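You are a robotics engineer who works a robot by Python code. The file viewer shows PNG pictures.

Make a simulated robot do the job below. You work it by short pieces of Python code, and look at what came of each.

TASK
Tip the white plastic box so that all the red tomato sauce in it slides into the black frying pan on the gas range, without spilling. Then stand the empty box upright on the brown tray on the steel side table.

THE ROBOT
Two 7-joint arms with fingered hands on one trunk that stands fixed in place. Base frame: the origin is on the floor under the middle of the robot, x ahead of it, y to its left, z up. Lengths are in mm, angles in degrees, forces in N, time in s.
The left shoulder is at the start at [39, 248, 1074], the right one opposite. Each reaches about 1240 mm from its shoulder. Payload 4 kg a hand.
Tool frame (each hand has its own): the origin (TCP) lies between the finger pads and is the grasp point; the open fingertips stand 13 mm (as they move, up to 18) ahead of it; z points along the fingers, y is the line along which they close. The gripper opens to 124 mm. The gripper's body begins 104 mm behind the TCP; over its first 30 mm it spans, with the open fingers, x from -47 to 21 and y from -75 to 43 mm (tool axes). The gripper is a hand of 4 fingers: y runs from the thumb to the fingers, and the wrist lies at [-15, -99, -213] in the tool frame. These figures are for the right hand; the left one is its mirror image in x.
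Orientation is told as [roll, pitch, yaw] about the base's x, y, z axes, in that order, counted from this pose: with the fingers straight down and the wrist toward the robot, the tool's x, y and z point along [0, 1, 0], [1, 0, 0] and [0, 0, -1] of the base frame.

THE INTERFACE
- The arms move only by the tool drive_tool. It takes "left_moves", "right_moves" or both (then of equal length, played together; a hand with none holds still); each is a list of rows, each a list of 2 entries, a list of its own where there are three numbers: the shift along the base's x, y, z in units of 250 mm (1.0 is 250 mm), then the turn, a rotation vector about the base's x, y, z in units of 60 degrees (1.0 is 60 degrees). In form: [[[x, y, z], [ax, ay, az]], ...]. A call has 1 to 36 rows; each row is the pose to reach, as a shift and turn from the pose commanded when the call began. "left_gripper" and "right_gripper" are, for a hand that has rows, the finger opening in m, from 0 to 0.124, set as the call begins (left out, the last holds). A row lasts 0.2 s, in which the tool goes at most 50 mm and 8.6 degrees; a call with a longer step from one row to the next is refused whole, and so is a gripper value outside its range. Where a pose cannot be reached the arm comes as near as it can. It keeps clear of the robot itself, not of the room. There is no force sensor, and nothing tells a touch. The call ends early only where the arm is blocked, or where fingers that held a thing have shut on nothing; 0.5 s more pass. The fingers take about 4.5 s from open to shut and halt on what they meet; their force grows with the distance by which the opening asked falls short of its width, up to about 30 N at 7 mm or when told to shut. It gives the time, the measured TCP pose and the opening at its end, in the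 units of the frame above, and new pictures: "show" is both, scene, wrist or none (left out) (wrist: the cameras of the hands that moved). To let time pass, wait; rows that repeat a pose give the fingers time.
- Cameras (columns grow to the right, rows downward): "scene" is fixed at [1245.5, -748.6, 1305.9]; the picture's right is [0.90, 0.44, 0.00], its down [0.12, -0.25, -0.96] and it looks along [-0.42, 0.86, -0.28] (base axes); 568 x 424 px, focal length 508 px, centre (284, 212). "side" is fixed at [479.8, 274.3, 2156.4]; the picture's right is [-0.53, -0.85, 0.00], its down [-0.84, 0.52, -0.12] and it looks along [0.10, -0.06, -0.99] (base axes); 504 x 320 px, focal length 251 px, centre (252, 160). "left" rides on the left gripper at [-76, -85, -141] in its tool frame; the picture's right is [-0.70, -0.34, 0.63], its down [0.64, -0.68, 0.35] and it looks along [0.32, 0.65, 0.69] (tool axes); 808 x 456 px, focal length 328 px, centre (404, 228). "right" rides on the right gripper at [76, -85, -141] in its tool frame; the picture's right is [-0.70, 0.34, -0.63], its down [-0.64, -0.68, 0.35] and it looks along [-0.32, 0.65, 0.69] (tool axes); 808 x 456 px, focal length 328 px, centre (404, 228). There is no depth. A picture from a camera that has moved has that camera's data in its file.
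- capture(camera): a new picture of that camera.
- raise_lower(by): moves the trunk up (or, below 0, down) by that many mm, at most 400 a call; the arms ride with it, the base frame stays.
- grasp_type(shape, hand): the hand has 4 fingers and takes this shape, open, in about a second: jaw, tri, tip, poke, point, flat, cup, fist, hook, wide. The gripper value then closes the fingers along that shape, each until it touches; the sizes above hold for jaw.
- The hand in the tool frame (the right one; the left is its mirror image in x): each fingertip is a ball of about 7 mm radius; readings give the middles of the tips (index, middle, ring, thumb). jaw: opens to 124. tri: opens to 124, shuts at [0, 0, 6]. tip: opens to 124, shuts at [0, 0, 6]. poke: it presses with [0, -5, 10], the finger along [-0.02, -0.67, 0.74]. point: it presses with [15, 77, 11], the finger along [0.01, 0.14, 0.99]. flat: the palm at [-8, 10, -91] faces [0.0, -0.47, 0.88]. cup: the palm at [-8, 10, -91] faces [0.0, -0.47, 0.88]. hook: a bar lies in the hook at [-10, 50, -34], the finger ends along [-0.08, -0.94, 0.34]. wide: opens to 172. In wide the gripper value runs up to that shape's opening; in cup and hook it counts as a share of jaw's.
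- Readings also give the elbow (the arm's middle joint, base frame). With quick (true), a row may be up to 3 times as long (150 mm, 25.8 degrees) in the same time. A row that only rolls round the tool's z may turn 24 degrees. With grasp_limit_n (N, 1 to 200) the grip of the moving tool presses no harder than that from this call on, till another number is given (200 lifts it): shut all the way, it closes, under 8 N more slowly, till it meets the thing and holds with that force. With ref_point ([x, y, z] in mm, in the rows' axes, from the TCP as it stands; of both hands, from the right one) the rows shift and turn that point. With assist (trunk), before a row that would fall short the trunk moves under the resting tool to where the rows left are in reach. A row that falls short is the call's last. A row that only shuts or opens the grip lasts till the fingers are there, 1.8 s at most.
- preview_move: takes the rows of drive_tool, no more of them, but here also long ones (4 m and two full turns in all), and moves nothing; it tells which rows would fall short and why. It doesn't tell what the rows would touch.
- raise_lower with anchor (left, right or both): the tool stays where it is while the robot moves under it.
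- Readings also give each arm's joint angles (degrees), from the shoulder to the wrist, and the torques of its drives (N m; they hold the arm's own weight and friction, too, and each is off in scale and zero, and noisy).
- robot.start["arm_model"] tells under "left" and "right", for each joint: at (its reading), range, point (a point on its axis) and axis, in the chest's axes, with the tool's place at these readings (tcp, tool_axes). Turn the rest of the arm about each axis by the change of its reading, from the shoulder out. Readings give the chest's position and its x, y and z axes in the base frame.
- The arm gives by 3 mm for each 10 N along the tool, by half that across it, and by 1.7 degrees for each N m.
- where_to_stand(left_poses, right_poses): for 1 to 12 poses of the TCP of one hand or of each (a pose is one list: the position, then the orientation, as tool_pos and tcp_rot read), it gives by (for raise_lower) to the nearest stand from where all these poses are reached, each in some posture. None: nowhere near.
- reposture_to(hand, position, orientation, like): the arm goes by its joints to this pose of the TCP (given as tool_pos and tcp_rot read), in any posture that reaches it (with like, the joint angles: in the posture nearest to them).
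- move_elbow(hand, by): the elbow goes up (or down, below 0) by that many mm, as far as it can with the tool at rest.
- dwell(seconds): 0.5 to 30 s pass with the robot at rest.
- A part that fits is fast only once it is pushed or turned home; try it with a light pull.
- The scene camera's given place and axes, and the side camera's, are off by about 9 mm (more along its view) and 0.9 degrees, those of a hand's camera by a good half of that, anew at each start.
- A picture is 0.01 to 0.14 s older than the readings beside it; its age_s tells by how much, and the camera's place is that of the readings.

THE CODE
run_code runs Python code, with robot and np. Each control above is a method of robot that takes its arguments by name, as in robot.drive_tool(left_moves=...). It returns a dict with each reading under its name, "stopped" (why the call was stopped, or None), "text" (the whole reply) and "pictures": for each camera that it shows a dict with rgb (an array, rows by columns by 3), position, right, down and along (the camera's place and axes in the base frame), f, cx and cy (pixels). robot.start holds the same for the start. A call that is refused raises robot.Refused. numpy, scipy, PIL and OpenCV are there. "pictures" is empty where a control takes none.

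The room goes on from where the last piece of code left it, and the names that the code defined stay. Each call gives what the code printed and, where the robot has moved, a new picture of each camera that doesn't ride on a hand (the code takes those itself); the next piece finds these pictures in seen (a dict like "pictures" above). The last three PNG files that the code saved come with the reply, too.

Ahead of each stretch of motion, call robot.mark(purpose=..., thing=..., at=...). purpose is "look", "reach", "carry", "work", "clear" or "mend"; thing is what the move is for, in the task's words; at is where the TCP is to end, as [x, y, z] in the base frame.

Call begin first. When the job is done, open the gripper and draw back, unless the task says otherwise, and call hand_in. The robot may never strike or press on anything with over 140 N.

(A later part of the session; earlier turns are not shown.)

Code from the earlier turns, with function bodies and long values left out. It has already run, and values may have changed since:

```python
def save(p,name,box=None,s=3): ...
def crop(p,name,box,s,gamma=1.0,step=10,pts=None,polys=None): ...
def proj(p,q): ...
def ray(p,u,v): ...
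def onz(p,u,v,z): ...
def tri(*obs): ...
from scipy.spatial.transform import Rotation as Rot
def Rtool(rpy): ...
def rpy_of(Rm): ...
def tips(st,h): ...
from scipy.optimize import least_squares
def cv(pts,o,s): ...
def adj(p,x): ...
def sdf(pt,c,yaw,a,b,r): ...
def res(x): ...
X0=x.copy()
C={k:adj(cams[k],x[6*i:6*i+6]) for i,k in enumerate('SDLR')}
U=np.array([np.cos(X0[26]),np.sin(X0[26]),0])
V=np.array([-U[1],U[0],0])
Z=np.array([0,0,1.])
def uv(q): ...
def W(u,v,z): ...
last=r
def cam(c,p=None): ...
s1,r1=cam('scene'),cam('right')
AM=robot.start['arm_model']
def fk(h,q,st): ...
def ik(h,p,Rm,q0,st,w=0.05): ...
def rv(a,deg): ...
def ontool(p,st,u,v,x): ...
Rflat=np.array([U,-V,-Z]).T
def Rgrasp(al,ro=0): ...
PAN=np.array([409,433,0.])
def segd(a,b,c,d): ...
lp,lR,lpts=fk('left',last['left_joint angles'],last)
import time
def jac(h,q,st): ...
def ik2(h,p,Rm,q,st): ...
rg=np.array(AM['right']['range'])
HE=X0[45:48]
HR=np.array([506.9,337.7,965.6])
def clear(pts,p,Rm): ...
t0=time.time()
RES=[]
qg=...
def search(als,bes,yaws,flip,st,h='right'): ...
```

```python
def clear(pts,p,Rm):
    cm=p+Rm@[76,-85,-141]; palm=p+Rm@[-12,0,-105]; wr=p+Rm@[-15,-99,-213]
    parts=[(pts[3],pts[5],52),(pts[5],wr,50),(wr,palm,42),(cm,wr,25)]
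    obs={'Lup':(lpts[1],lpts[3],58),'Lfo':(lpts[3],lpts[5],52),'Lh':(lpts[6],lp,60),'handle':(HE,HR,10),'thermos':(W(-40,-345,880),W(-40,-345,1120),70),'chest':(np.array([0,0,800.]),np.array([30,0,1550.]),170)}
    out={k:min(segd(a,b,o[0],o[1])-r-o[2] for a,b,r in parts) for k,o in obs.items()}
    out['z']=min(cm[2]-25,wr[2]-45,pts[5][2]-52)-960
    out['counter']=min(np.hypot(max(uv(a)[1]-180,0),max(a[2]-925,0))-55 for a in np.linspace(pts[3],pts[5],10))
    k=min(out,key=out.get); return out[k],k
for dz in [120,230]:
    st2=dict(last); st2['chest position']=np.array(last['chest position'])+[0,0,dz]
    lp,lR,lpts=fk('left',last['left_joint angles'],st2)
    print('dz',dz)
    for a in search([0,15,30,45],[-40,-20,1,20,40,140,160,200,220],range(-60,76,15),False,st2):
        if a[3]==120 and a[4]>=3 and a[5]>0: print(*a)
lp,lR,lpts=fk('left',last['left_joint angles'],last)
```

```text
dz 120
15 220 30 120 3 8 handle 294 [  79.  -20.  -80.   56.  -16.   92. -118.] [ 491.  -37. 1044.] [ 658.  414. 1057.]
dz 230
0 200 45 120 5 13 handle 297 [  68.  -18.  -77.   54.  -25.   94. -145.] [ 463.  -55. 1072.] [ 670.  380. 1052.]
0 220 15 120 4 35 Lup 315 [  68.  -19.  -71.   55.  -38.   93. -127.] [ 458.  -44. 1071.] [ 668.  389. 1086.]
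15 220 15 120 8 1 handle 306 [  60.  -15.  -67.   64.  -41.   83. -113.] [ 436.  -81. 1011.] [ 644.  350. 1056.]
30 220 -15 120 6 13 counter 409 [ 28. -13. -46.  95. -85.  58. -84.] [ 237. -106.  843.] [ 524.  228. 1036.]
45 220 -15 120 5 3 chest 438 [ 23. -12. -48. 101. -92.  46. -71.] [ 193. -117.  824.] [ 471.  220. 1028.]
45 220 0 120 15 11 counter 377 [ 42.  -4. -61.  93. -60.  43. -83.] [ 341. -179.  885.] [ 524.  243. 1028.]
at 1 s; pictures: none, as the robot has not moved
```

```python
def clear(pts,p,Rm,h='right',st=None):
    sx=1 if h=='right' else -1; oh='left' if h=='right' else 'right'
    cm=p+Rm@[76*sx,-85,-141]; palm=p+Rm@[-12*sx,0,-105]; wr=p+Rm@[-15*sx,-99,-213]
    parts=[(pts[3],pts[5],52),(pts[5],wr,50),(wr,palm,42),(cm,wr,25)]
    obs={'Oup':(lpts[1],lpts[3],58),'Ofo':(lpts[3],lpts[5],52),'Oh':(lpts[6],lp,60),'handle':(HE,HR,10),'thermos':(W(-40,-345,880),W(-40,-345,1120),70),'chest':(np.array([0,0,800.]),np.array([30,0,1550.]),170)}
    out={k:min(segd(a,b,o[0],o[1])-r-o[2] for a,b,r in parts) for k,o in obs.items()}
    out['own']=min(segd(a,b,pts[1],pts[3])-r-58 for a,b,r in parts[1:])
    out['z']=min(cm[2]-25,wr[2]-45,pts[5][2]-52)-960
    out['counter']=min(np.hypot(max(uv(a)[1]-180,0),max(a[2]-925,0))-55 for a in np.linspace(pts[3],pts[5],10))
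    k=min(out,key=out.get); return out[k],k
def search(als,bes,yaws,flip,st,h='right',gy=0):
  RES=[]
  for al in als:
    Rg=Rgrasp(al,3)@rv([0,0,1],gy); pg=W(-8,0,945)
    q=np.array(last[h+'_joint angles']); p0=np.array(last[h+'_tool_pos']);Rs=Rtool(last[h+'_tcp_rot'])
    for s in np.linspace(0,1,8)[1:]:
        q,e,_=ik2(h,p0+(pg-p0)*s,Rot.from_rotvec(s*Rot.from_matrix(Rg@Rs.T).as_rotvec()).as_matrix()@Rs,q,st)
    qg=q.copy()
    if flip: qg[4]+=180;qg[5]*=-1;qg[6]+=180
    print('grasp',al,qg.round(0),round(e,1),_[3].round(0))
    for be in bes:
      for yaw in yaws:
        cb,sb=np.cos(np.radians(be)),np.sin(np.radians(be))
        lip=W(94*np.sign(cb),64*np.sign(sb),963); ax=np.cross(Z,U*cb+V*sb); q=qg; mv=0; mg=99;cl=(999,'');ok=-1
        for th in [0,20,40,60,75,90,105,120]:
            Rb=rv(Z,yaw)@rv(ax,th); lz=np.interp(th,[0,45,75,100,135],[1110,1040,1020,1020,1050])
            p=PAN+Z*lz+Rb@(pg-lip); Rm=Rb@Rg
            qn,e,pts=ik2(h,p,Rm,q,st)
            if e>2: break
            mv+=np.abs(qn-q).sum(); q=qn; mg=min(mg,np.minimum(q-rg[:,0],rg[:,1]-q).min()); cl=min(cl,clear(pts,p,Rm,h)); ok=th
        RES.append((al,be,yaw,ok,round(mg),round(cl[0]),cl[1],round(mv),qn.round(0),pts[3].round(0),pts[5].round(0)))
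  return RES
lp,lR,lpts=fk('right',last['right_joint angles'],last)
print('LEFT')
for a in search([-15,0,15],[-40,40,140,160,200,220],range(-150,31,15),False,last,'left'):
    if a[3]==120 and a[4]>=2 and a[5]>0: print(*a)
for dz in [0,120,230]:
    st2=dict(last); st2['chest position']=np.array(last['chest position'])+[0,0,dz]
    lp,lR,lpts=fk('left',last['left_joint angles'],st2)
    print('RIGHT flipped dz',dz)
    for a in search([20,30],[30,40,50],range(-20,41,10),True,st2):
        if a[3]==120 and a[4]>=8 and a[5]>0: print(*a)
lp,lR,lpts=fk('left',last['left_joint angles'],last)
```

```text
LEFT
grasp -15 [  81.   43.  -61.  124.   43. -115.  109.] 0.0 [425. 582. 972.]
grasp 0 [ 100.   42.  -82.  117.   58. -115.  110.] 0.0 [ 449.  569. 1090.]
grasp 15 [ 112.   36.  -99.  111.   69. -115.  107.] 0.1 [ 466.  526. 1178.]
RIGHT flipped dz 0
grasp 20 [ 78.  16. -58. 100.  68. -75.  36.] 0.0 [ 524. -358.  917.]
grasp 30 [ 75.  17. -56.  98.  74. -70.  37.] 0.0 [ 515. -367.  898.]
20 40 10 120 10 20 z 279 [ 98. -13. -93. 123. -36. -82.  26.] [ 538.  -99. 1069.] [ 217.  260. 1050.]
20 40 20 120 12 11 Oh 294 [ 86.  -7. -88. 126. -39. -64.  24.] [ 540. -147.  972.] [ 250.  230. 1050.]
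20 50 0 120 13 8 z 288 [ 94. -10. -94. 124. -46. -80.  35.] [ 543. -124. 1036.] [ 233.  244. 1025.]
20 50 10 120 14 8 z 294 [ 84.  -4. -89. 126. -50. -62.  37.] [ 540. -174.  950.] [ 269.  216. 1025.]
20 50 20 120 12 8 z 341 [ 71.  -1. -80. 126. -52. -39.  37.] [ 503. -205.  841.] [ 308.  195. 1025.]
30 30 20 120 9 14 Oh 281 [ 99. -14. -87. 123. -16. -80.  19.] [ 534.  -86. 1084.] [ 206.  266. 1104.]
30 40 10 120 12 33 Oh 270 [ 93. -11. -87. 126. -27. -75.  25.] [ 542. -117. 1035.] [ 222.  240. 1079.]
30 40 20 120 12 20 Oh 294 [ 83.  -6. -82. 128. -27. -57.  20.] [ 536. -160.  947.] [ 259.  211. 1079.]
30 40 30 120 9 7 Oh 367 [ 72.  -3. -74. 128. -18. -39.   9.] [ 507. -184.  854.] [ 299.  188. 1079.]
30 50 -10 120 10 22 z 321 [ 98. -13. -93. 125. -35. -87.  33.] [ 537.  -96. 1070.] [ 206.  253. 1051.]
30 50 0 120 16 22 z 285 [ 88.  -7. -89. 127. -38. -70.  33.] [ 543. -149.  990.] [ 240.  220. 1051.]
30 50 10 120 15 22 z 295 [ 79.  -2. -83. 128. -39. -51.  32.] [ 530. -192.  911.] [ 280.  194. 1051.]
30 50 20 120 12 22 z 333 [ 68.  -0. -74. 127. -32. -31.  26.] [ 494. -213.  823.] [ 323.  175. 1051.]
30 50 30 120 9 9 Oh 392 [ 60.  -0. -66. 125.  -7. -14.   3.] [ 459. -214.  767.] [ 369.  165. 1051.]
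RIGHT flipped dz 120
grasp 20 [ 71.  18. -63. 100.  63. -67.  34.] 0.0 [ 497. -376.  981.]
grasp 30 [ 69.  19. -61.  98.  71. -62.  33.] 0.1 [ 487. -386.  967.]
20 30 20 120 8 30 z 284 [  86.  -15. -100.  120.  -40.  -82.   17.] [ 520.  -81. 1086.] [ 203.  281. 1072.]
20 30 30 120 11 30 z 325 [ 77.  -8. -95. 122. -44. -64.  15.] [ 512. -139. 1005.] [ 232.  248. 1072.]
20 30 40 120 8 30 z 404 [ 66.  -3. -88. 124. -43. -43.  10.] [ 477. -186.  919.] [ 267.  220. 1071.]
20 40 10 120 12 20 z 278 [  83.  -11. -101.  121.  -51.  -78.   26.] [ 522. -112. 1056.] [ 217.  260. 1050.]
20 40 20 120 13 20 z 296 [ 74.  -4. -96. 123. -55. -59.  27.] [ 507. -171.  978.] [ 250.  230. 1050.]
20 40 30 120 11 20 z 374 [ 60.   0. -85. 124. -56. -35.  25.] [ 452. -214.  878.] [ 288.  205. 1050.]
20 40 40 120 8 20 z 441 [ 48.   1. -73. 123. -39. -11.   8.] [ 378. -221.  799.] [ 329.  188. 1050.]
20 50 -10 120 8 8 z 334 [  87.  -15. -106.  118.  -56.  -92.   31.] [ 520.  -80. 1086.] [ 203.  278. 1025.]
20 50 0 120 15 8 z 293 [  80.   -8. -102.  121.  -61.  -76.   36.] [ 520. -142. 1025.] [ 233.  244. 1025.]
20 50 10 120 16 8 z 297 [ 71.  -1. -96. 123. -67. -57.  41.] [ 501. -200.  958.] [ 269.  216. 1025.]
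20 50 20 120 13 8 z 360 [ 58.   3. -84. 122. -74. -32.  48.] [ 438. -238.  859.] [ 308.  195. 1025.]
20 50 30 120 11 8 z 432 [ 36.  -1. -65. 121. -54.   3.  24.] [ 294. -204.  742.] [ 351.  182. 1025.]
20 50 40 120 8 8 z 445 [ 44.   2. -67. 118.  -9.  10.  -8.] [ 356. -237.  780.] [ 396.  175. 1025.]
30 30 20 120 10 45 Oup 281 [ 84. -13. -96. 122. -31. -77.  17.] [ 522.  -96. 1070.] [ 206.  266. 1104.]
30 30 30 120 11 49 z 328 [ 75.  -7. -91. 125. -31. -60.  12.] [ 509. -149.  993.] [ 238.  233. 1104.]
30 30 40 120 8 49 z 410 [ 66.  -2. -83. 126. -25. -41.   2.] [ 478. -190.  920.] [ 275.  206. 1104.]
30 40 0 120 8 37 z 311 [  86.  -15. -100.  121.  -39.  -87.   24.] [ 519.  -78. 1083.] [ 192.  276. 1079.]
30 40 10 120 14 37 z 278 [ 79.  -9. -96. 124. -42. -71.  24.] [ 518. -135. 1024.] [ 222.  240. 1079.]
30 40 20 120 14 37 z 297 [ 70.  -3. -90. 126. -42. -52.  22.] [ 497. -188.  953.] [ 259.  211. 1079.]
30 40 30 120 11 37 z 368 [ 60.   1. -81. 126. -34. -31.  13.] [ 450. -221.  875.] [ 299.  188. 1079.]
30 40 40 120 8 37 z 436 [ 54.   3. -73. 124. -11. -14.  -7.] [ 421. -237.  839.] [ 344.  173. 1079.]
30 50 -10 120 12 22 z 335 [  82.  -11. -101.  122.  -51.  -83.   32.] [ 519. -113. 1045.] [ 206.  253. 1051.]
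30 50 0 120 19 22 z 299 [ 74.  -4. -96. 125. -54. -65.  34.] [ 510. -173.  984.] [ 240.  220. 1051.]
30 50 10 120 17 22 z 305 [ 66.   1. -89. 126. -56. -45.  36.] [ 480. -223.  917.] [ 280.  194. 1051.]
30 50 20 120 14 22 z 344 [ 53.   3. -77. 125. -51. -20.  32.] [ 412. -243.  830.] [ 323.  176. 1051.]
30 50 30 120 11 22 z 392 [ 48.   4. -69. 122. -20.  -3.   6.] [ 382. -247.  802.] [ 369.  164. 1051.]
30 50 40 120 8 22 z 443 [ 58.   8. -74. 118.  31.   9. -32.] [ 444. -283.  868.] [ 416.  162. 1051.]
RIGHT flipped dz 230
grasp 20 [ 66.  19. -68.  97.  59. -58.  32.] 0.1 [ 472. -385. 1049.]
grasp 30 [ 65.  20. -67.  95.  69. -54.  29.] 0.1 [ 464. -393. 1040.]
20 30 20 120 11 30 z 287 [  72.  -12. -106.  115.  -54.  -76.   18.] [ 486. -108. 1075.] [ 203.  281. 1072.]
20 30 30 120 12 30 z 332 [  65.   -5. -101.  118.  -58.  -57.   19.] [ 466. -170. 1016.] [ 232.  248. 1072.]
20 30 40 120 9 30 z 421 [ 54.   1. -91. 119. -60. -35.  18.] [ 412. -220.  941.] [ 267.  220. 1071.]
20 40 0 120 9 20 z 315 [  73.  -14. -110.  112.  -60.  -86.   24.] [ 482.  -85. 1084.] [ 190.  296. 1050.]
20 40 10 120 15 20 z 281 [  69.   -8. -106.  116.  -65.  -72.   28.] [ 481. -142. 1050.] [ 217.  260. 1050.]
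20 40 20 120 15 20 z 301 [  62.   -1. -100.  118.  -70.  -53.   33.] [ 454. -203.  992.] [ 250.  229. 1050.]
20 40 30 120 12 20 z 405 [ 47.   4. -86. 118. -79. -27.  39.] [ 372. -246.  903.] [ 288.  205. 1050.]
20 40 40 120 9 20 z 470 [ 30.   2. -69. 117. -50.   5.   7.] [ 246. -230.  826.] [ 329.  188. 1050.]
20 50 -10 120 12 8 z 336 [  71.  -11. -111.  112.  -70.  -85.   33.] [ 482. -113. 1066.] [ 203.  278. 1025.]
20 50 0 120 19 8 z 298 [  67.   -4. -106.  115.  -76.  -70.   40.] [ 473. -173. 1026.] [ 233.  244. 1025.]
20 50 10 120 17 8 z 308 [ 60.   2. -99. 117. -83. -52.  49.] [ 445. -229.  978.] [ 269.  217. 1025.]
20 50 20 120 15 8 z 393 [  47.    6.  -86.  116. -101.  -29.   67.] [ 367. -266.  899.] [ 308.  195. 1025.]
20 50 40 120 9 8 z 444 [ 36.   5. -68. 112. -11.  21. -13.] [ 296. -262.  850.] [ 396.  175. 1025.]
30 30 20 120 13 49 z 287 [  70.  -10. -102.  118.  -45.  -71.   17.] [ 483. -125. 1061.] [ 206.  266. 1104.]
30 30 30 120 13 49 z 336 [ 63.  -3. -96. 121. -45. -52.  14.] [ 459. -183. 1003.] [ 238.  233. 1104.]
30 30 40 120 9 49 z 418 [ 54.   2. -87. 122. -39. -32.   6.] [ 414. -226.  943.] [ 275.  206. 1104.]
30 40 0 120 11 37 z 318 [  71.  -12. -105.  116.  -54.  -80.   24.] [ 480. -110. 1063.] [ 192.  276. 1079.]
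30 40 10 120 18 37 z 283 [  66.   -5. -101.  119.  -56.  -63.   26.] [ 470. -169. 1022.] [ 222.  240. 1079.]
30 40 20 120 16 37 z 304 [ 58.   1. -94. 121. -58. -43.  27.] [ 435. -223.  967.] [ 258.  211. 1079.]
30 40 30 120 13 37 z 383 [ 45.   4. -81. 121. -51. -19.  18.] [ 359. -252.  892.] [ 299.  188. 1079.]
30 40 40 120 9 37 z 437 [ 43.   6. -75. 120. -19.  -3.  -8.] [ 345. -267.  882.] [ 344.  173. 1079.]
30 50 -20 120 9 22 z 385 [  70.  -14. -109.  113.  -62.  -89.   29.] [ 472.  -90. 1061.] [ 178.  291. 1051.]
30 50 -10 120 16 22 z 342 [  67.   -7. -106.  117.  -65.  -75.   33.] [ 471. -148. 1030.] [ 206.  253. 1051.]
30 50 0 120 21 22 z 309 [  62.   -1. -100.  119.  -69.  -58.   39.] [ 454. -207.  992.] [ 240.  220. 1051.]
30 50 10 120 19 22 z 321 [ 53.   5. -91. 120. -75. -37.  46.] [ 408. -255.  936.] [ 280.  194. 1051.]
30 50 20 120 16 22 z 411 [ 26.   1. -66. 119. -76.   5.  39.] [ 214. -229.  813.] [ 323.  176. 1051.]
30 50 30 120 13 22 z 397 [ 36.   6. -69. 117. -25.   9.   1.] [ 296. -267.  851.] [ 369.  165. 1051.]
30 50 40 120 9 22 z 434 [ 55.  11. -81. 113.  28.  20. -36.] [ 419. -309.  953.] [ 416.  162. 1051.]
at 1 s; pictures: none, as the robot has not moved
```

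```python
def intool(p,st,h,mirror=False):
    Rm=Rtool(st[h+'_tcp_rot']); M=np.diag([-1 if mirror else 1,1,1]); q=dict(p)
    q['position']=M@Rm.T@(p['position']-st[h+'_tool_pos'])
    for k in ['right','down','along']: q[k]=M@Rm.T@p[k]
    return q
st=robot.start
Rt=intool(C['R'],st,'right'); SLt=intool(C['S'],st,'left',True); SRt=intool(C['S'],st,'right')
print('MCP+',tri((Rt,436.7,368),(SLt,240.5,33.8)))
print('IP+',tri((Rt,356.7,422.8),(SLt,236.3,49.5)))
print('idx PIP+',tri((Rt,469.5,171.2),(SLt,277.8,38.2)))
print('idx DIP+',tri((Rt,434.5,192),(SLt,280.5,52)))
def atx(p,u,v,x):
    o,d=ray(p,u,v); return (o+d*(x-o[0])/d[0]).round(1)
for x in [-14,-10,-6,0]: print('MCP-',atx(SRt,*cv((345,425),(50,0),9),x),'IP-',atx(SRt,*cv((292,658),(50,0),9),x),'wide IP-',atx(SRt,*cv((252,633),(50,0),9),x))
for x in [10,14,18]: print('wide IP+',atx(Rt,*cv((252,873),(250,100),2.5),x),'wide DIP+',atx(Rt,*cv((529,150),(250,100),2.5),x+4),'PIP+',atx(Rt,*cv((616,105),(250,100),2.5),x+4))
```

```text
MCP+ (array([ 13.57, -43.01, -62.98]), [array([ 2.8, -1.5]), array([-0.2,  0.2])])
IP+ (array([  9.45, -58.93, -25.15]), [array([ 2.8, -1.8]), array([-0.3,  0.1])])
idx PIP+ (array([ 18.06,  66.07, -50.69]), [array([ 2.1, -1.2]), array([-0.2,  0.4])])
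idx DIP+ (array([ 15.51,  72.49, -18.59]), [array([ 1.7, -0.9]), array([-0.3,  0.4])])
MCP- [-14.  -33.6 -63.4] IP- [-14.  -50.5 -26.3] wide IP- [-14.  -59.1 -30.2]
MCP- [-10.  -37.8 -63.5] IP- [-10.  -54.7 -26.2] wide IP- [-10.  -63.5 -30.1]
MCP- [ -6.  -42.  -63.6] IP- [ -6.  -59.  -26.1] wide IP- [ -6.  -67.8 -30. ]
MCP- [  0.  -48.2 -63.8] IP- [  0.  -65.5 -25.9] wide IP- [  0.  -74.3 -29.9]
wide IP+ [ 10.  -67.8 -27.5] wide DIP+ [ 14.   99.2 -30.4] PIP+ [ 14.   92.8 -58.9]
wide IP+ [ 14.  -68.6 -34. ] wide DIP+ [ 18.   88.1 -37.1] PIP+ [ 18.   82.1 -63.8]
wide IP+ [ 18.  -69.5 -40.4] wide DIP+ [ 22.   77.  -43.7] PIP+ [ 22.   71.3 -68.7]
at 1 s; pictures: none, as the robot has not moved
```

```python
AL,RO=22,-4
Rg=Rgrasp(AL,RO)
pg=W(3,0,963)-Rg@np.array([-3,12.7,-25])
ppre=pg+Z*130-U*35
print(pg,uv(pg),ppre,rpy_of(Rg))
q0=np.array(last['right_joint angles'])
q1,e,pts=ik2('right',ppre,Rg,[88,20,-58,100,70,-80,38],last); print(q1,e,pts[3])
p0=np.array(last['right_tool_pos'])
for s in np.linspace(0,1,11):
    p,Rm,pts=fk('right',q0+(q1-q0)*s,last); print(round(s,1),p.round(0),round(segd(p,p,p0,ppre)),clear(pts,p,Rm))
def rows_for(poses,p0,R0_):
    return [[((np.array(p)-p0)/250).tolist(),(Rot.from_matrix(Rm@R0_.T).as_rotvec(degrees=True)/60).tolist()] for p,Rm in poses]
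def pourpose(th,be,yaw,lz,pg=None,Rg_=None,off=(0,0,0)):
    lip=W(94,64,963); ax=np.cross(Z,U*np.cos(np.radians(be))+V*np.sin(np.radians(be)))
    Rb=rv(Z,yaw)@rv(ax,th); return PAN+np.array(off)+Z*lz+Rb@(pg-lip),Rb@Rg_
poses=[(ppre,Rg),(pg,Rg)]+[pourpose(th,40,12,np.interp(th,[0,45,75,100,135],[1090,1040,1020,1020,1050]),pg,Rg) for th in [0,30,60,75,90,105,120]]
print(robot.preview_move(right_moves=rows_for(poses,p0,Rtool(last['right_tcp_rot'])))['text'])
```

```text
[662.39 188.99 941.82] [ 14.79  14.41 941.82] [ 687.12  164.21 1071.82] [22.05  3.71 46.44]
[ 90.37  14.71 -57.05  92.9   83.64 -82.15  35.86] 0.05252684897710582 [ 547.41 -350.72 1025.51]
0.0 [ 665. -152. 1260.] 8 (np.float64(341.3212919414789), 'chest')
0.1 [ 630.  -25. 1260.] 81 (np.float64(354.75669621079146), 'chest')
0.2 [ 578.   69. 1313.] 188 (np.float64(367.18039311285634), 'chest')
0.3 [ 554.  117. 1401.] 288 (np.float64(322.8447172511793), 'Oh')
0.4 [ 589.  126. 1486.] 349 (np.float64(302.8772182871409), 'Oh')
0.5 [ 674.  118. 1521.] 364 (np.float64(300.45934161287636), 'Oh')
0.6 [ 775.  116. 1484.] 345 (np.float64(299.6706524182692), 'counter')
0.7 [ 842.  128. 1384.] 300 (np.float64(272.0188063258681), 'counter')
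0.8 [ 846.  151. 1256.] 223 (np.float64(241.8356212203147), 'handle')
0.9 [ 786.  168. 1141.] 118 (np.float64(217.3616012988149), 'counter')
1.0 [ 687.  164. 1072.] 0 (np.float64(152.63951648485562), 'handle')
right hand would fall short: row 8, 9 (row 8: the arm would meet the robot's body; short by 24.0 mm and 15.0 degrees; another posture of the arm reaches the last pose; with assist the robot looks for a place from which the rows are in reach)
right fingertips at the last pose, as now bent (base frame): [[339.0, 485.0, 1174.0], [341.0, 474.0, 1187.0], [338.0, 464.0, 1200.0], [400.0, 343.0, 1075.0]]
at 1 s; pictures: scene, side
```

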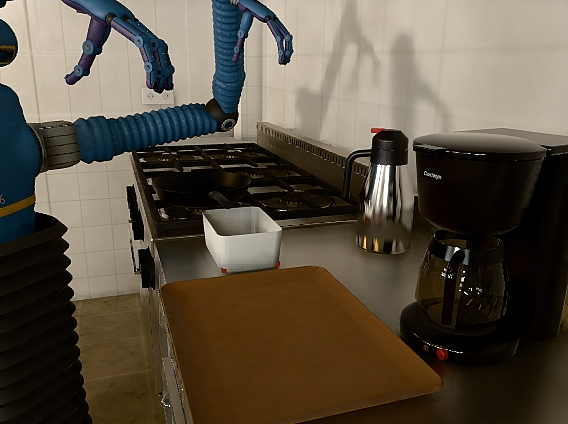

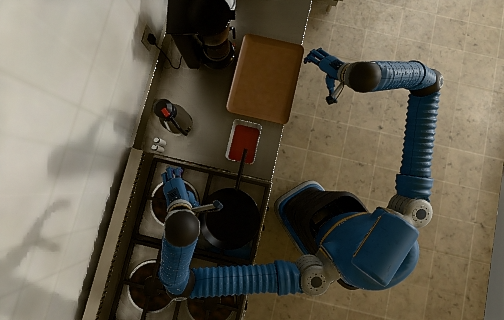

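```python
for be in [15,25,40]:
  for yaw in [10,25,40]:
    poses=[(ppre,Rg),(pg,Rg)]+[pourpose(th,be,yaw,np.interp(th,[0,45,75,100,135],[1090,1040,1020,1020,1050]),pg,Rg,off=(30,0,0)) for th in [0,30,60,75,90,100,110,120]]
    print(be,yaw,robot.preview_move(right_moves=rows_for(poses,p0,Rtool(last['right_tcp_rot'])))['text'].split('\n')[0][:170])
```

```text
15 10 right hand would fall short: row 7, 8, 9, 10 (row 7: the arm would meet the robot's body; short by 24.0 mm and 15.0 degrees; no clear posture reaches the last pose from h
15 25 right hand would fall short: row 9, 10 (row 9: the arm would meet the robot's body; short by 18.0 mm and 10.0 degrees; the last pose is in reach with the trunk moved by 1
15 40 right hand would fall short: row 9, 10 (row 9: the arm would meet the robot's body; short by 8.0 mm and 4.0 degrees; another posture of the arm reaches the last pose; wit
25 10 right hand would fall short: row 8, 9, 10 (row 8: the arm would meet the robot's body; short by 12.0 mm and 7.0 degrees; the last pose is in reach with the trunk moved by
25 25 right hand would fall short: row 9, 10 (row 9: the arm would meet the robot's body; short by 17.0 mm and 9.0 degrees; another posture of the arm reaches the last pose; wi
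25 40 right hand would fall short: row 8, 9, 10 (row 8: joint 5 at its end (1 is at the shoulder); short by 18.0 mm and 12.0 degrees; another posture of the arm reaches the las
40 10 right hand would fall short: row 8, 9, 10 (row 8: the arm would meet the robot's body; short by 15.0 mm and 9.0 degrees; another posture of the arm reaches the last pose;
40 25 right hand would fall short: row 7, 8, 9, 10 (row 7: joint 5 at its end (1 is at the shoulder); short by 23.0 mm and 14.0 degrees; another posture of the arm reaches the 
40 40 right hand would fall short: row 7, 8, 9, 10 (row 7: joint 5, 7 at its end (1 is at the shoulder); short by 4.0 mm and 3.0 degrees; another posture of the arm reaches the
at 1 s; pictures: scene, side
```

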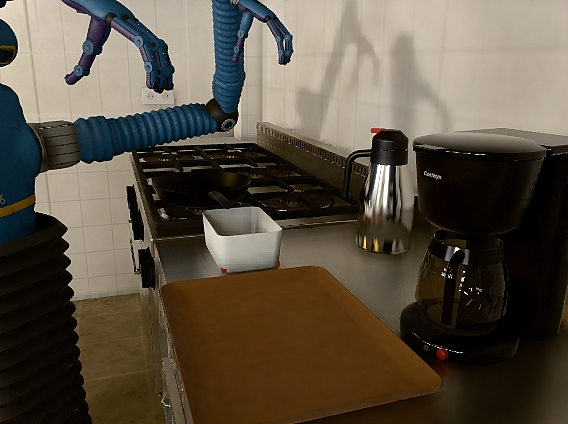

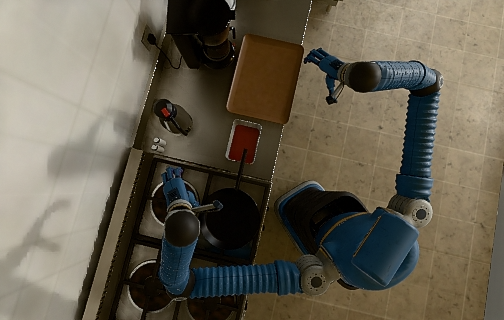

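```python
robot.mark(purpose='reach',thing='white plastic box',at=pg.round(0).tolist())
def brief(r):
    for k in ['stopped','t','right_tool_pos','right_tcp_rot','right_opening','right_fingertips','right_joint angles','right_joint torques','right_elbow','chest position']: print(k,r.get(k))
try:
    r=robot.reposture_to(hand='right',position=ppre.tolist(),orientation=rpy_of(Rg).tolist(),like=q1.tolist())
    last=r; print(r['text'])
    r2=cam('right'); l2=cam('left'); s2=cam('scene')
    def rimpts(a=99.7,b=70.3,rr=18.7,z=963):
        o=[]
        for k,(su,sv) in enumerate([(1,1),(-1,1),(-1,-1),(1,-1)]):
            for t in np.radians(np.linspace(0,90,6)+90*k): o.append(W(su*(a-rr)+rr*np.cos(t),sv*(b-rr)+rr*np.sin(t),z))
        return np.array(o+[o[0]])
    crop(r2,'a.png',(0,0,808,456),2,0.8,20,pts=list(tips(r,'right'))+[HE],polys=[rimpts()])
    crop(l2,'b.png',(540,0,808,300),3,0.8,20,pts=list(tips(r,'right'))+[HE],polys=[rimpts()])
except robot.Refused as e: print('refused',e)
```

```text
t: 8.7
left_tool_pos: [581.7, 452.7, 1306.5]
left_tcp_rot: [-0.1, 0.1, 0.0]
left_opening: 123.7
left_shape: jaw
left_fingertips: [[-7.9, 69.8, 5.3], [8.9, 69.3, 4.8], [25.4, 69.7, 0.1], [0.6, -69.6, 0.9]]
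left_joint angles: [106.2, 61.3, -40.7, 105.6, 82.2, -115.8, 36.5]
left_joint torques: [31.88, -4.96, 12.78, 0.78, -0.74, 0.91, 0.01]
left_elbow: [304.0, 691.1, 1141.0]
right_tool_pos: [687.2, 165.2, 1071.7]
right_tcp_rot: [22.2, 3.6, 46.4]
right_opening: 171.4
right_shape: wide
right_fingertips: [[8.0, 94.0, -11.9], [-9.3, 92.7, -12.1], [-25.7, 94.4, -17.3], [0.9, -89.9, -15.9]]
right_joint angles: [107.6, 21.7, -79.9, 94.0, 100.4, -63.5, 35.8]
right_joint torques: [44.42, 0.34, 18.24, -7.11, 0.21, 1.02, -0.72]
right_elbow: [525.5, -407.2, 1160.7]
trunk travel left (down, up): [-237.0, 241.0]
chest position: [3.8, 3.2, 1077.7]
chest axes: [[0.9894, -0.0004, -0.1451], [0.0, 1.0, -0.0029], [0.1451, 0.0029, 0.9894]]
at 9 s; pictures: scene, side, a.png, b.png
```

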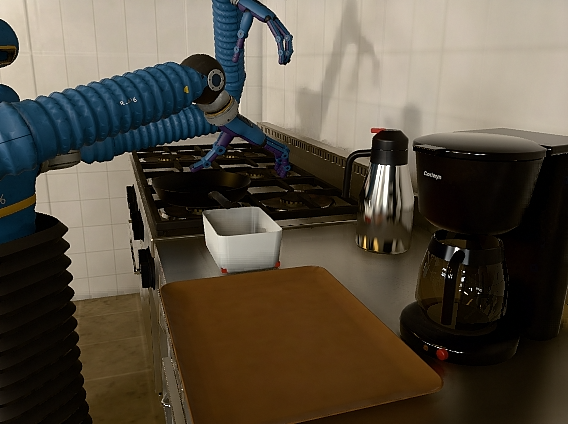

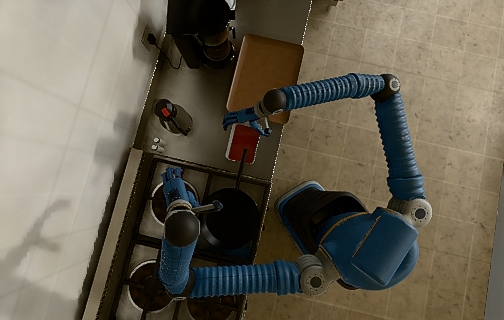

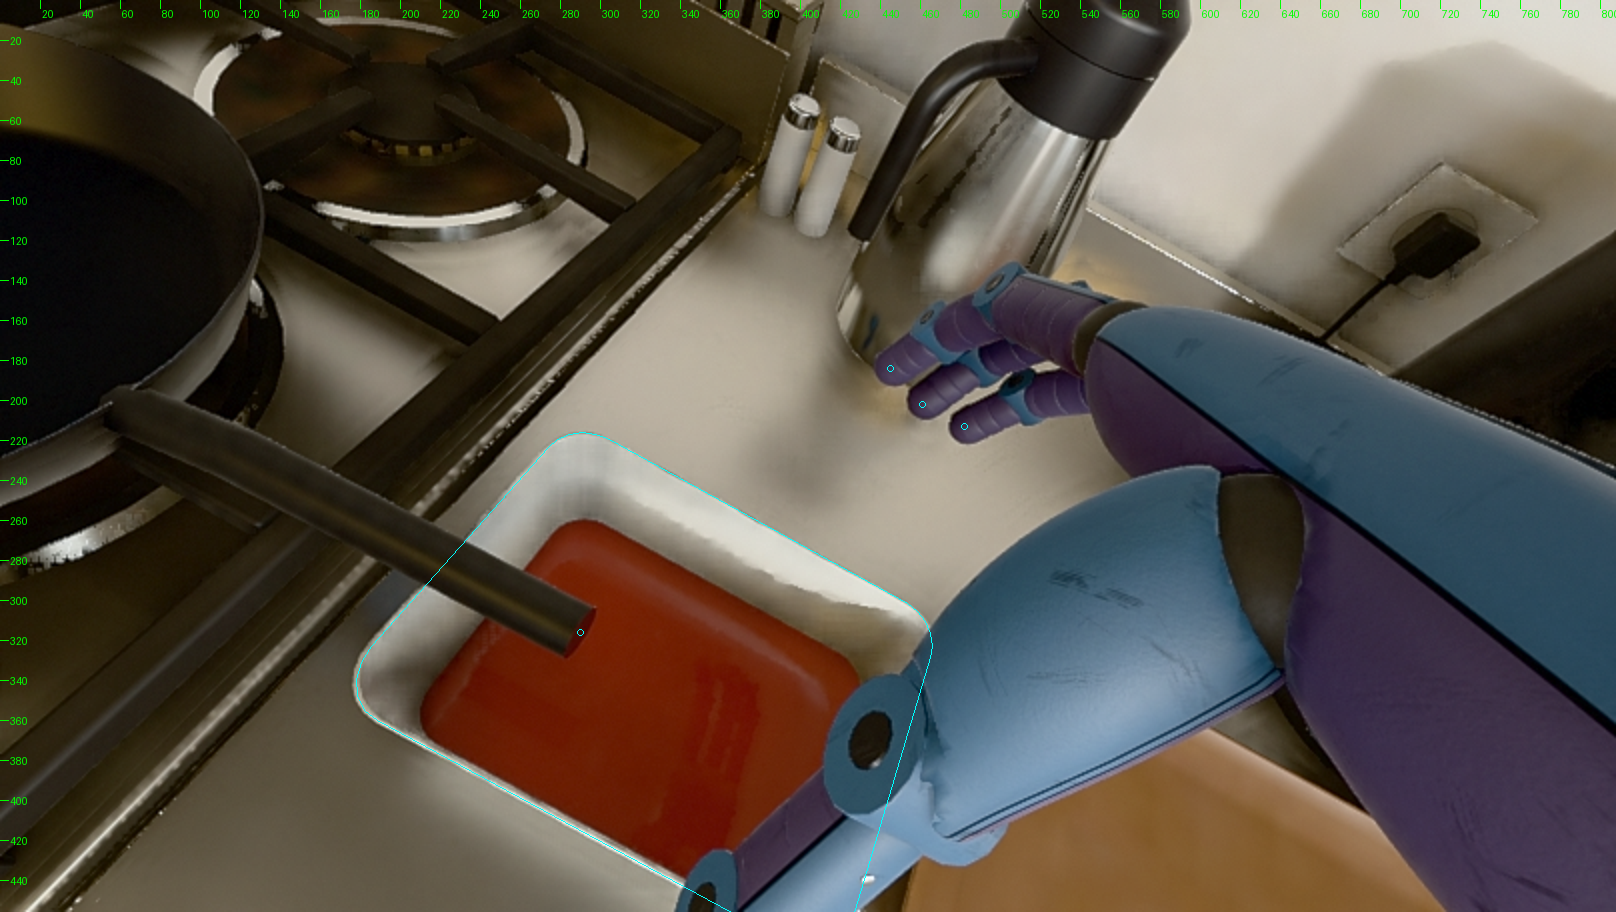

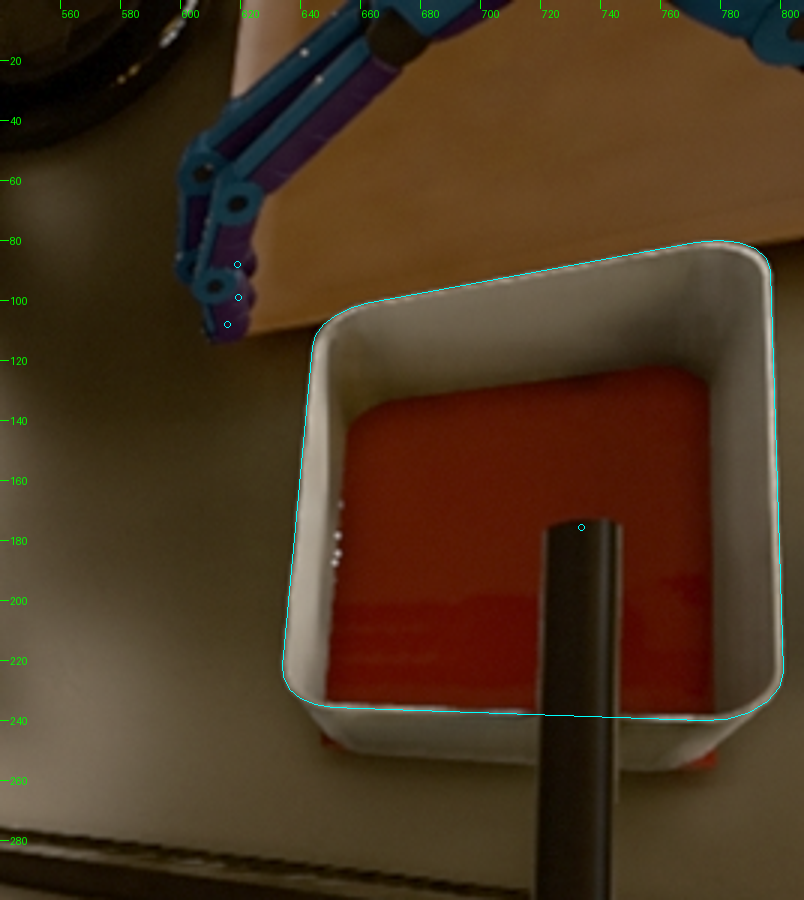

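```python
cmd=[ppre.copy(),Rg.copy()]
def drive(poses,grip=None,**kw):
    global last
    a=dict(right_moves=rows_for(poses,*cmd),**kw)
    if grip is not None: a['right_gripper']=grip
    r=robot.drive_tool(**a); last=r
    if r['stopped']: print('STOPPED',r['text']); cmd[0]=np.array(r['right_tool_pos']);cmd[1]=Rtool(r['right_tcp_rot'])
    else: cmd[0]=np.array(poses[-1][0]);cmd[1]=poses[-1][1]
    return r
def ease(n): s=np.arange(1,n+1)/n; return s*s*(3-2*s)
def slerp(A,B,s): return Rot.from_rotvec(s*Rot.from_matrix(B@A.T).as_rotvec()).as_matrix()@A
def line(p,Rm,n): return [(cmd[0]+(p-cmd[0])*s,slerp(cmd[1],Rm,s)) for s in ease(n)]
for be,yaw in [(40,10),(40,20),(40,30)]:
    poses=[(pg,Rg)]+[pourpose(th,be,yaw,np.interp(th,[0,45,75,100,135],[1090,1040,1020,1020,1050]),pg,Rg) for th in [0,30,60,75,90,100,110,120,130]]
    print(be,yaw,robot.preview_move(right_moves=rows_for(poses,*cmd))['text'].split('\n')[0][:250])
pg=pg+V*1.0
poses=[(p-V*4*min(1,(p[2]-pg[2])/15)*min(1,(ppre[2]-p[2])/60),Rm) for p,Rm in line(pg,Rg,10)]
r=drive(poses); brief(r)
print([uv(t).round(1) for t in tips(r,'right')])
def look(poly=None):
    global r2,l2,s2,d2
    r2=cam('right'); l2=cam('left'); s2=cam('scene'); d2=cam('side')
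    pl=[rimpts() if poly is None else poly]
    crop(r2,'a.png',(0,0,808,456),1.7,0.8,20,polys=pl)
    crop(l2,'b.png',(540,0,808,300),3.5,0.8,20,pts=list(tips(last,'right')),polys=pl)
    crop(s2,'c.png',(170,140,340,290),6,0.7,10,pts=list(tips(last,'right')),polys=pl)
look()
```

```text
40 10 every row is in reach
40 20 every row is in reach
40 30 every row is in reach
stopped None
t 11.0
right_tool_pos [662.9, 187.9, 942.1]
right_tcp_rot [22.2, 3.7, 46.5]
right_opening 171.4
right_fingertips [[8.0, 94.0, -11.9], [-9.3, 92.7, -12.1], [-25.7, 94.4, -17.3], [0.9, -89.9, -15.9]]
right_joint angles [100.4, 21.5, -85.0, 99.8, 90.3, -56.2, 40.9]
right_joint torques [44.9, 0.73, 18.02, -6.62, -0.03, 1.19, -0.68]
right_elbow [534.7, -405.0, 1100.1]
chest position [3.4, 2.7, 1077.8]
[array([ 19.2, -79.8, 950. ]), array([  3. , -78.5, 943.8]), array([-14.1, -80.6, 942.3]), array([  6.1, 103.4, 962.9])]
at 11 s; pictures: scene, side, a.png, b.png, c.png
```

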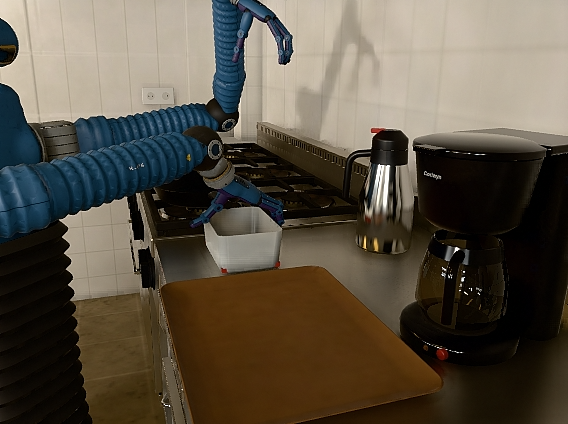

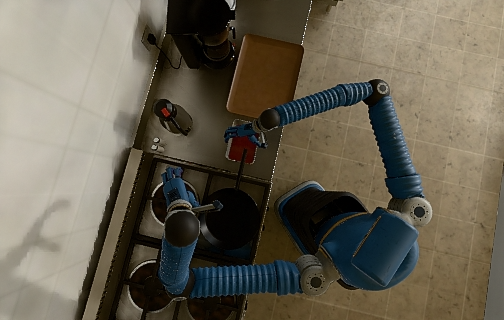

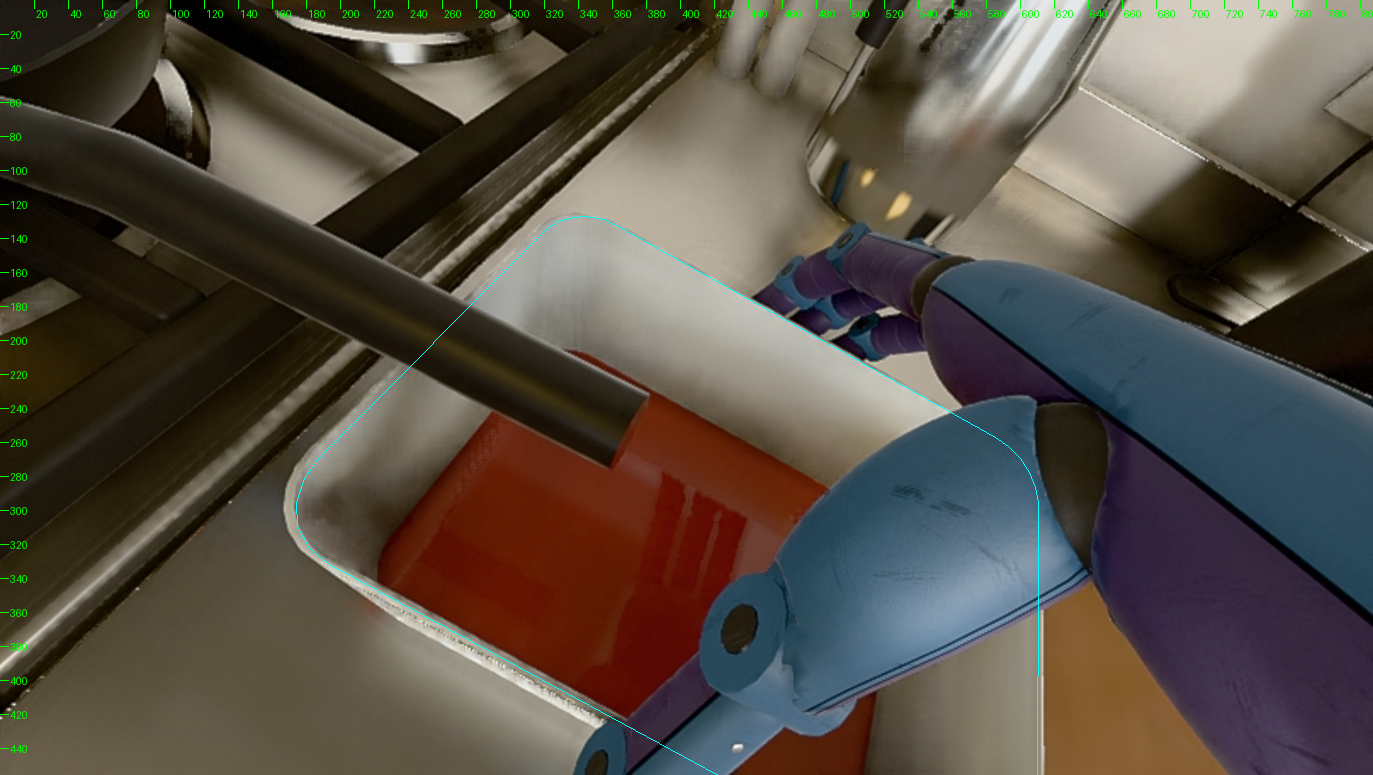

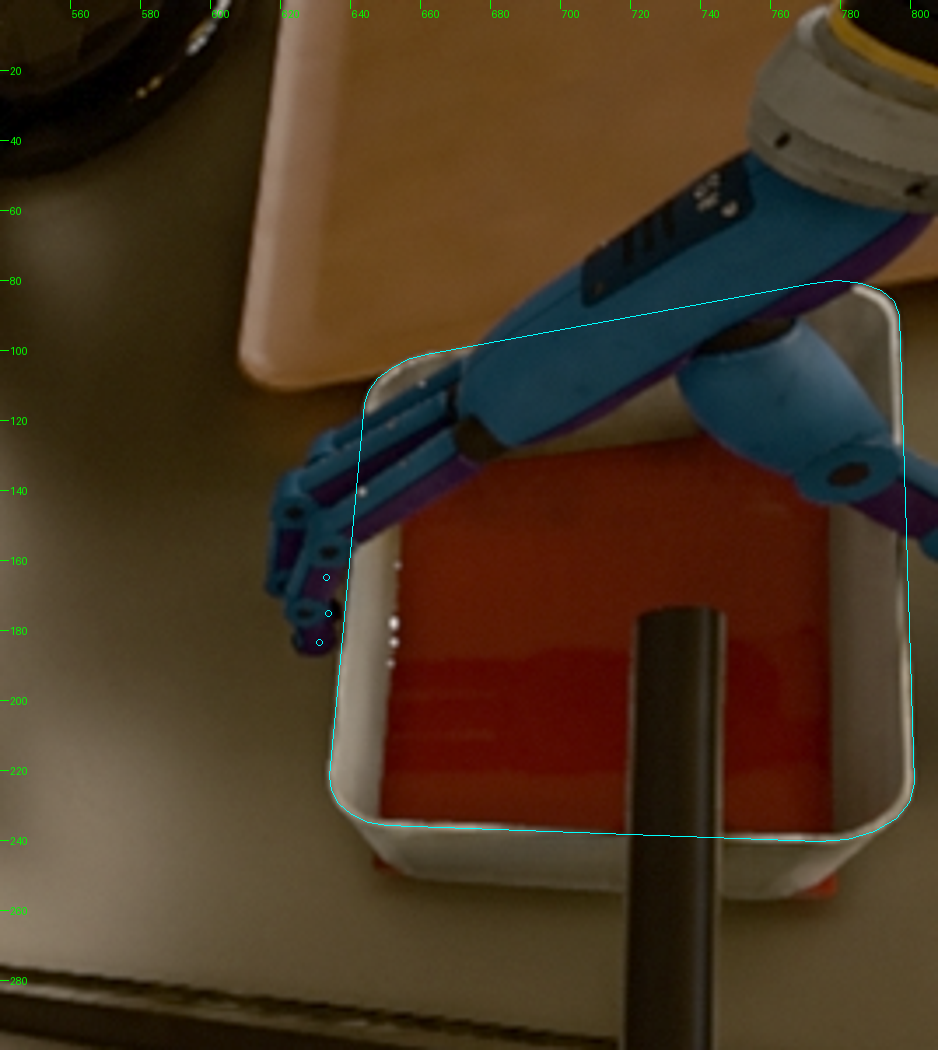

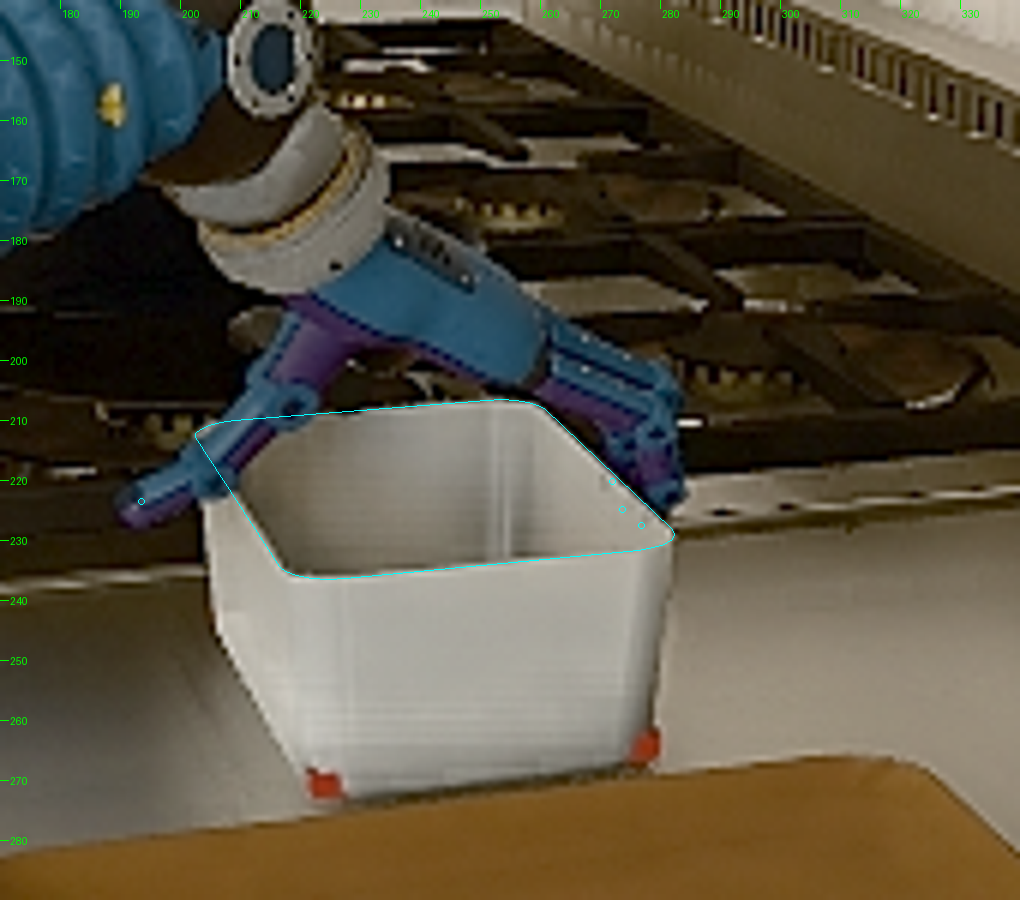

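```python
r=drive([(cmd[0],cmd[1])],grip=0.0); brief(r)
print([uv(t).round(1) for t in tips(r,'right')])
look()
```

```text
stopped None
t 12.6
right_tool_pos [664.0, 186.8, 943.1]
right_tcp_rot [22.2, 3.7, 46.5]
right_opening 157.8
right_fingertips [[7.7, 88.9, -8.2], [-9.0, 87.7, -8.4], [-25.9, 85.2, -8.8], [-0.4, -80.2, -4.5]]
right_joint angles [100.4, 21.5, -85.0, 99.7, 90.4, -56.3, 40.8]
right_joint torques [44.91, -1.34, 18.46, -4.87, 0.1, 0.9, -0.94]
right_elbow [534.7, -405.0, 1100.1]
chest position [3.2, 2.6, 1077.9]
[array([ 18.6, -74.4, 947.8]), array([  3. , -73.3, 941.8]), array([-12.9, -70.8, 936. ]), array([  7.9,  94.5, 952.3])]
at 13 s; pictures: scene, side, a.png, b.png, c.png
```

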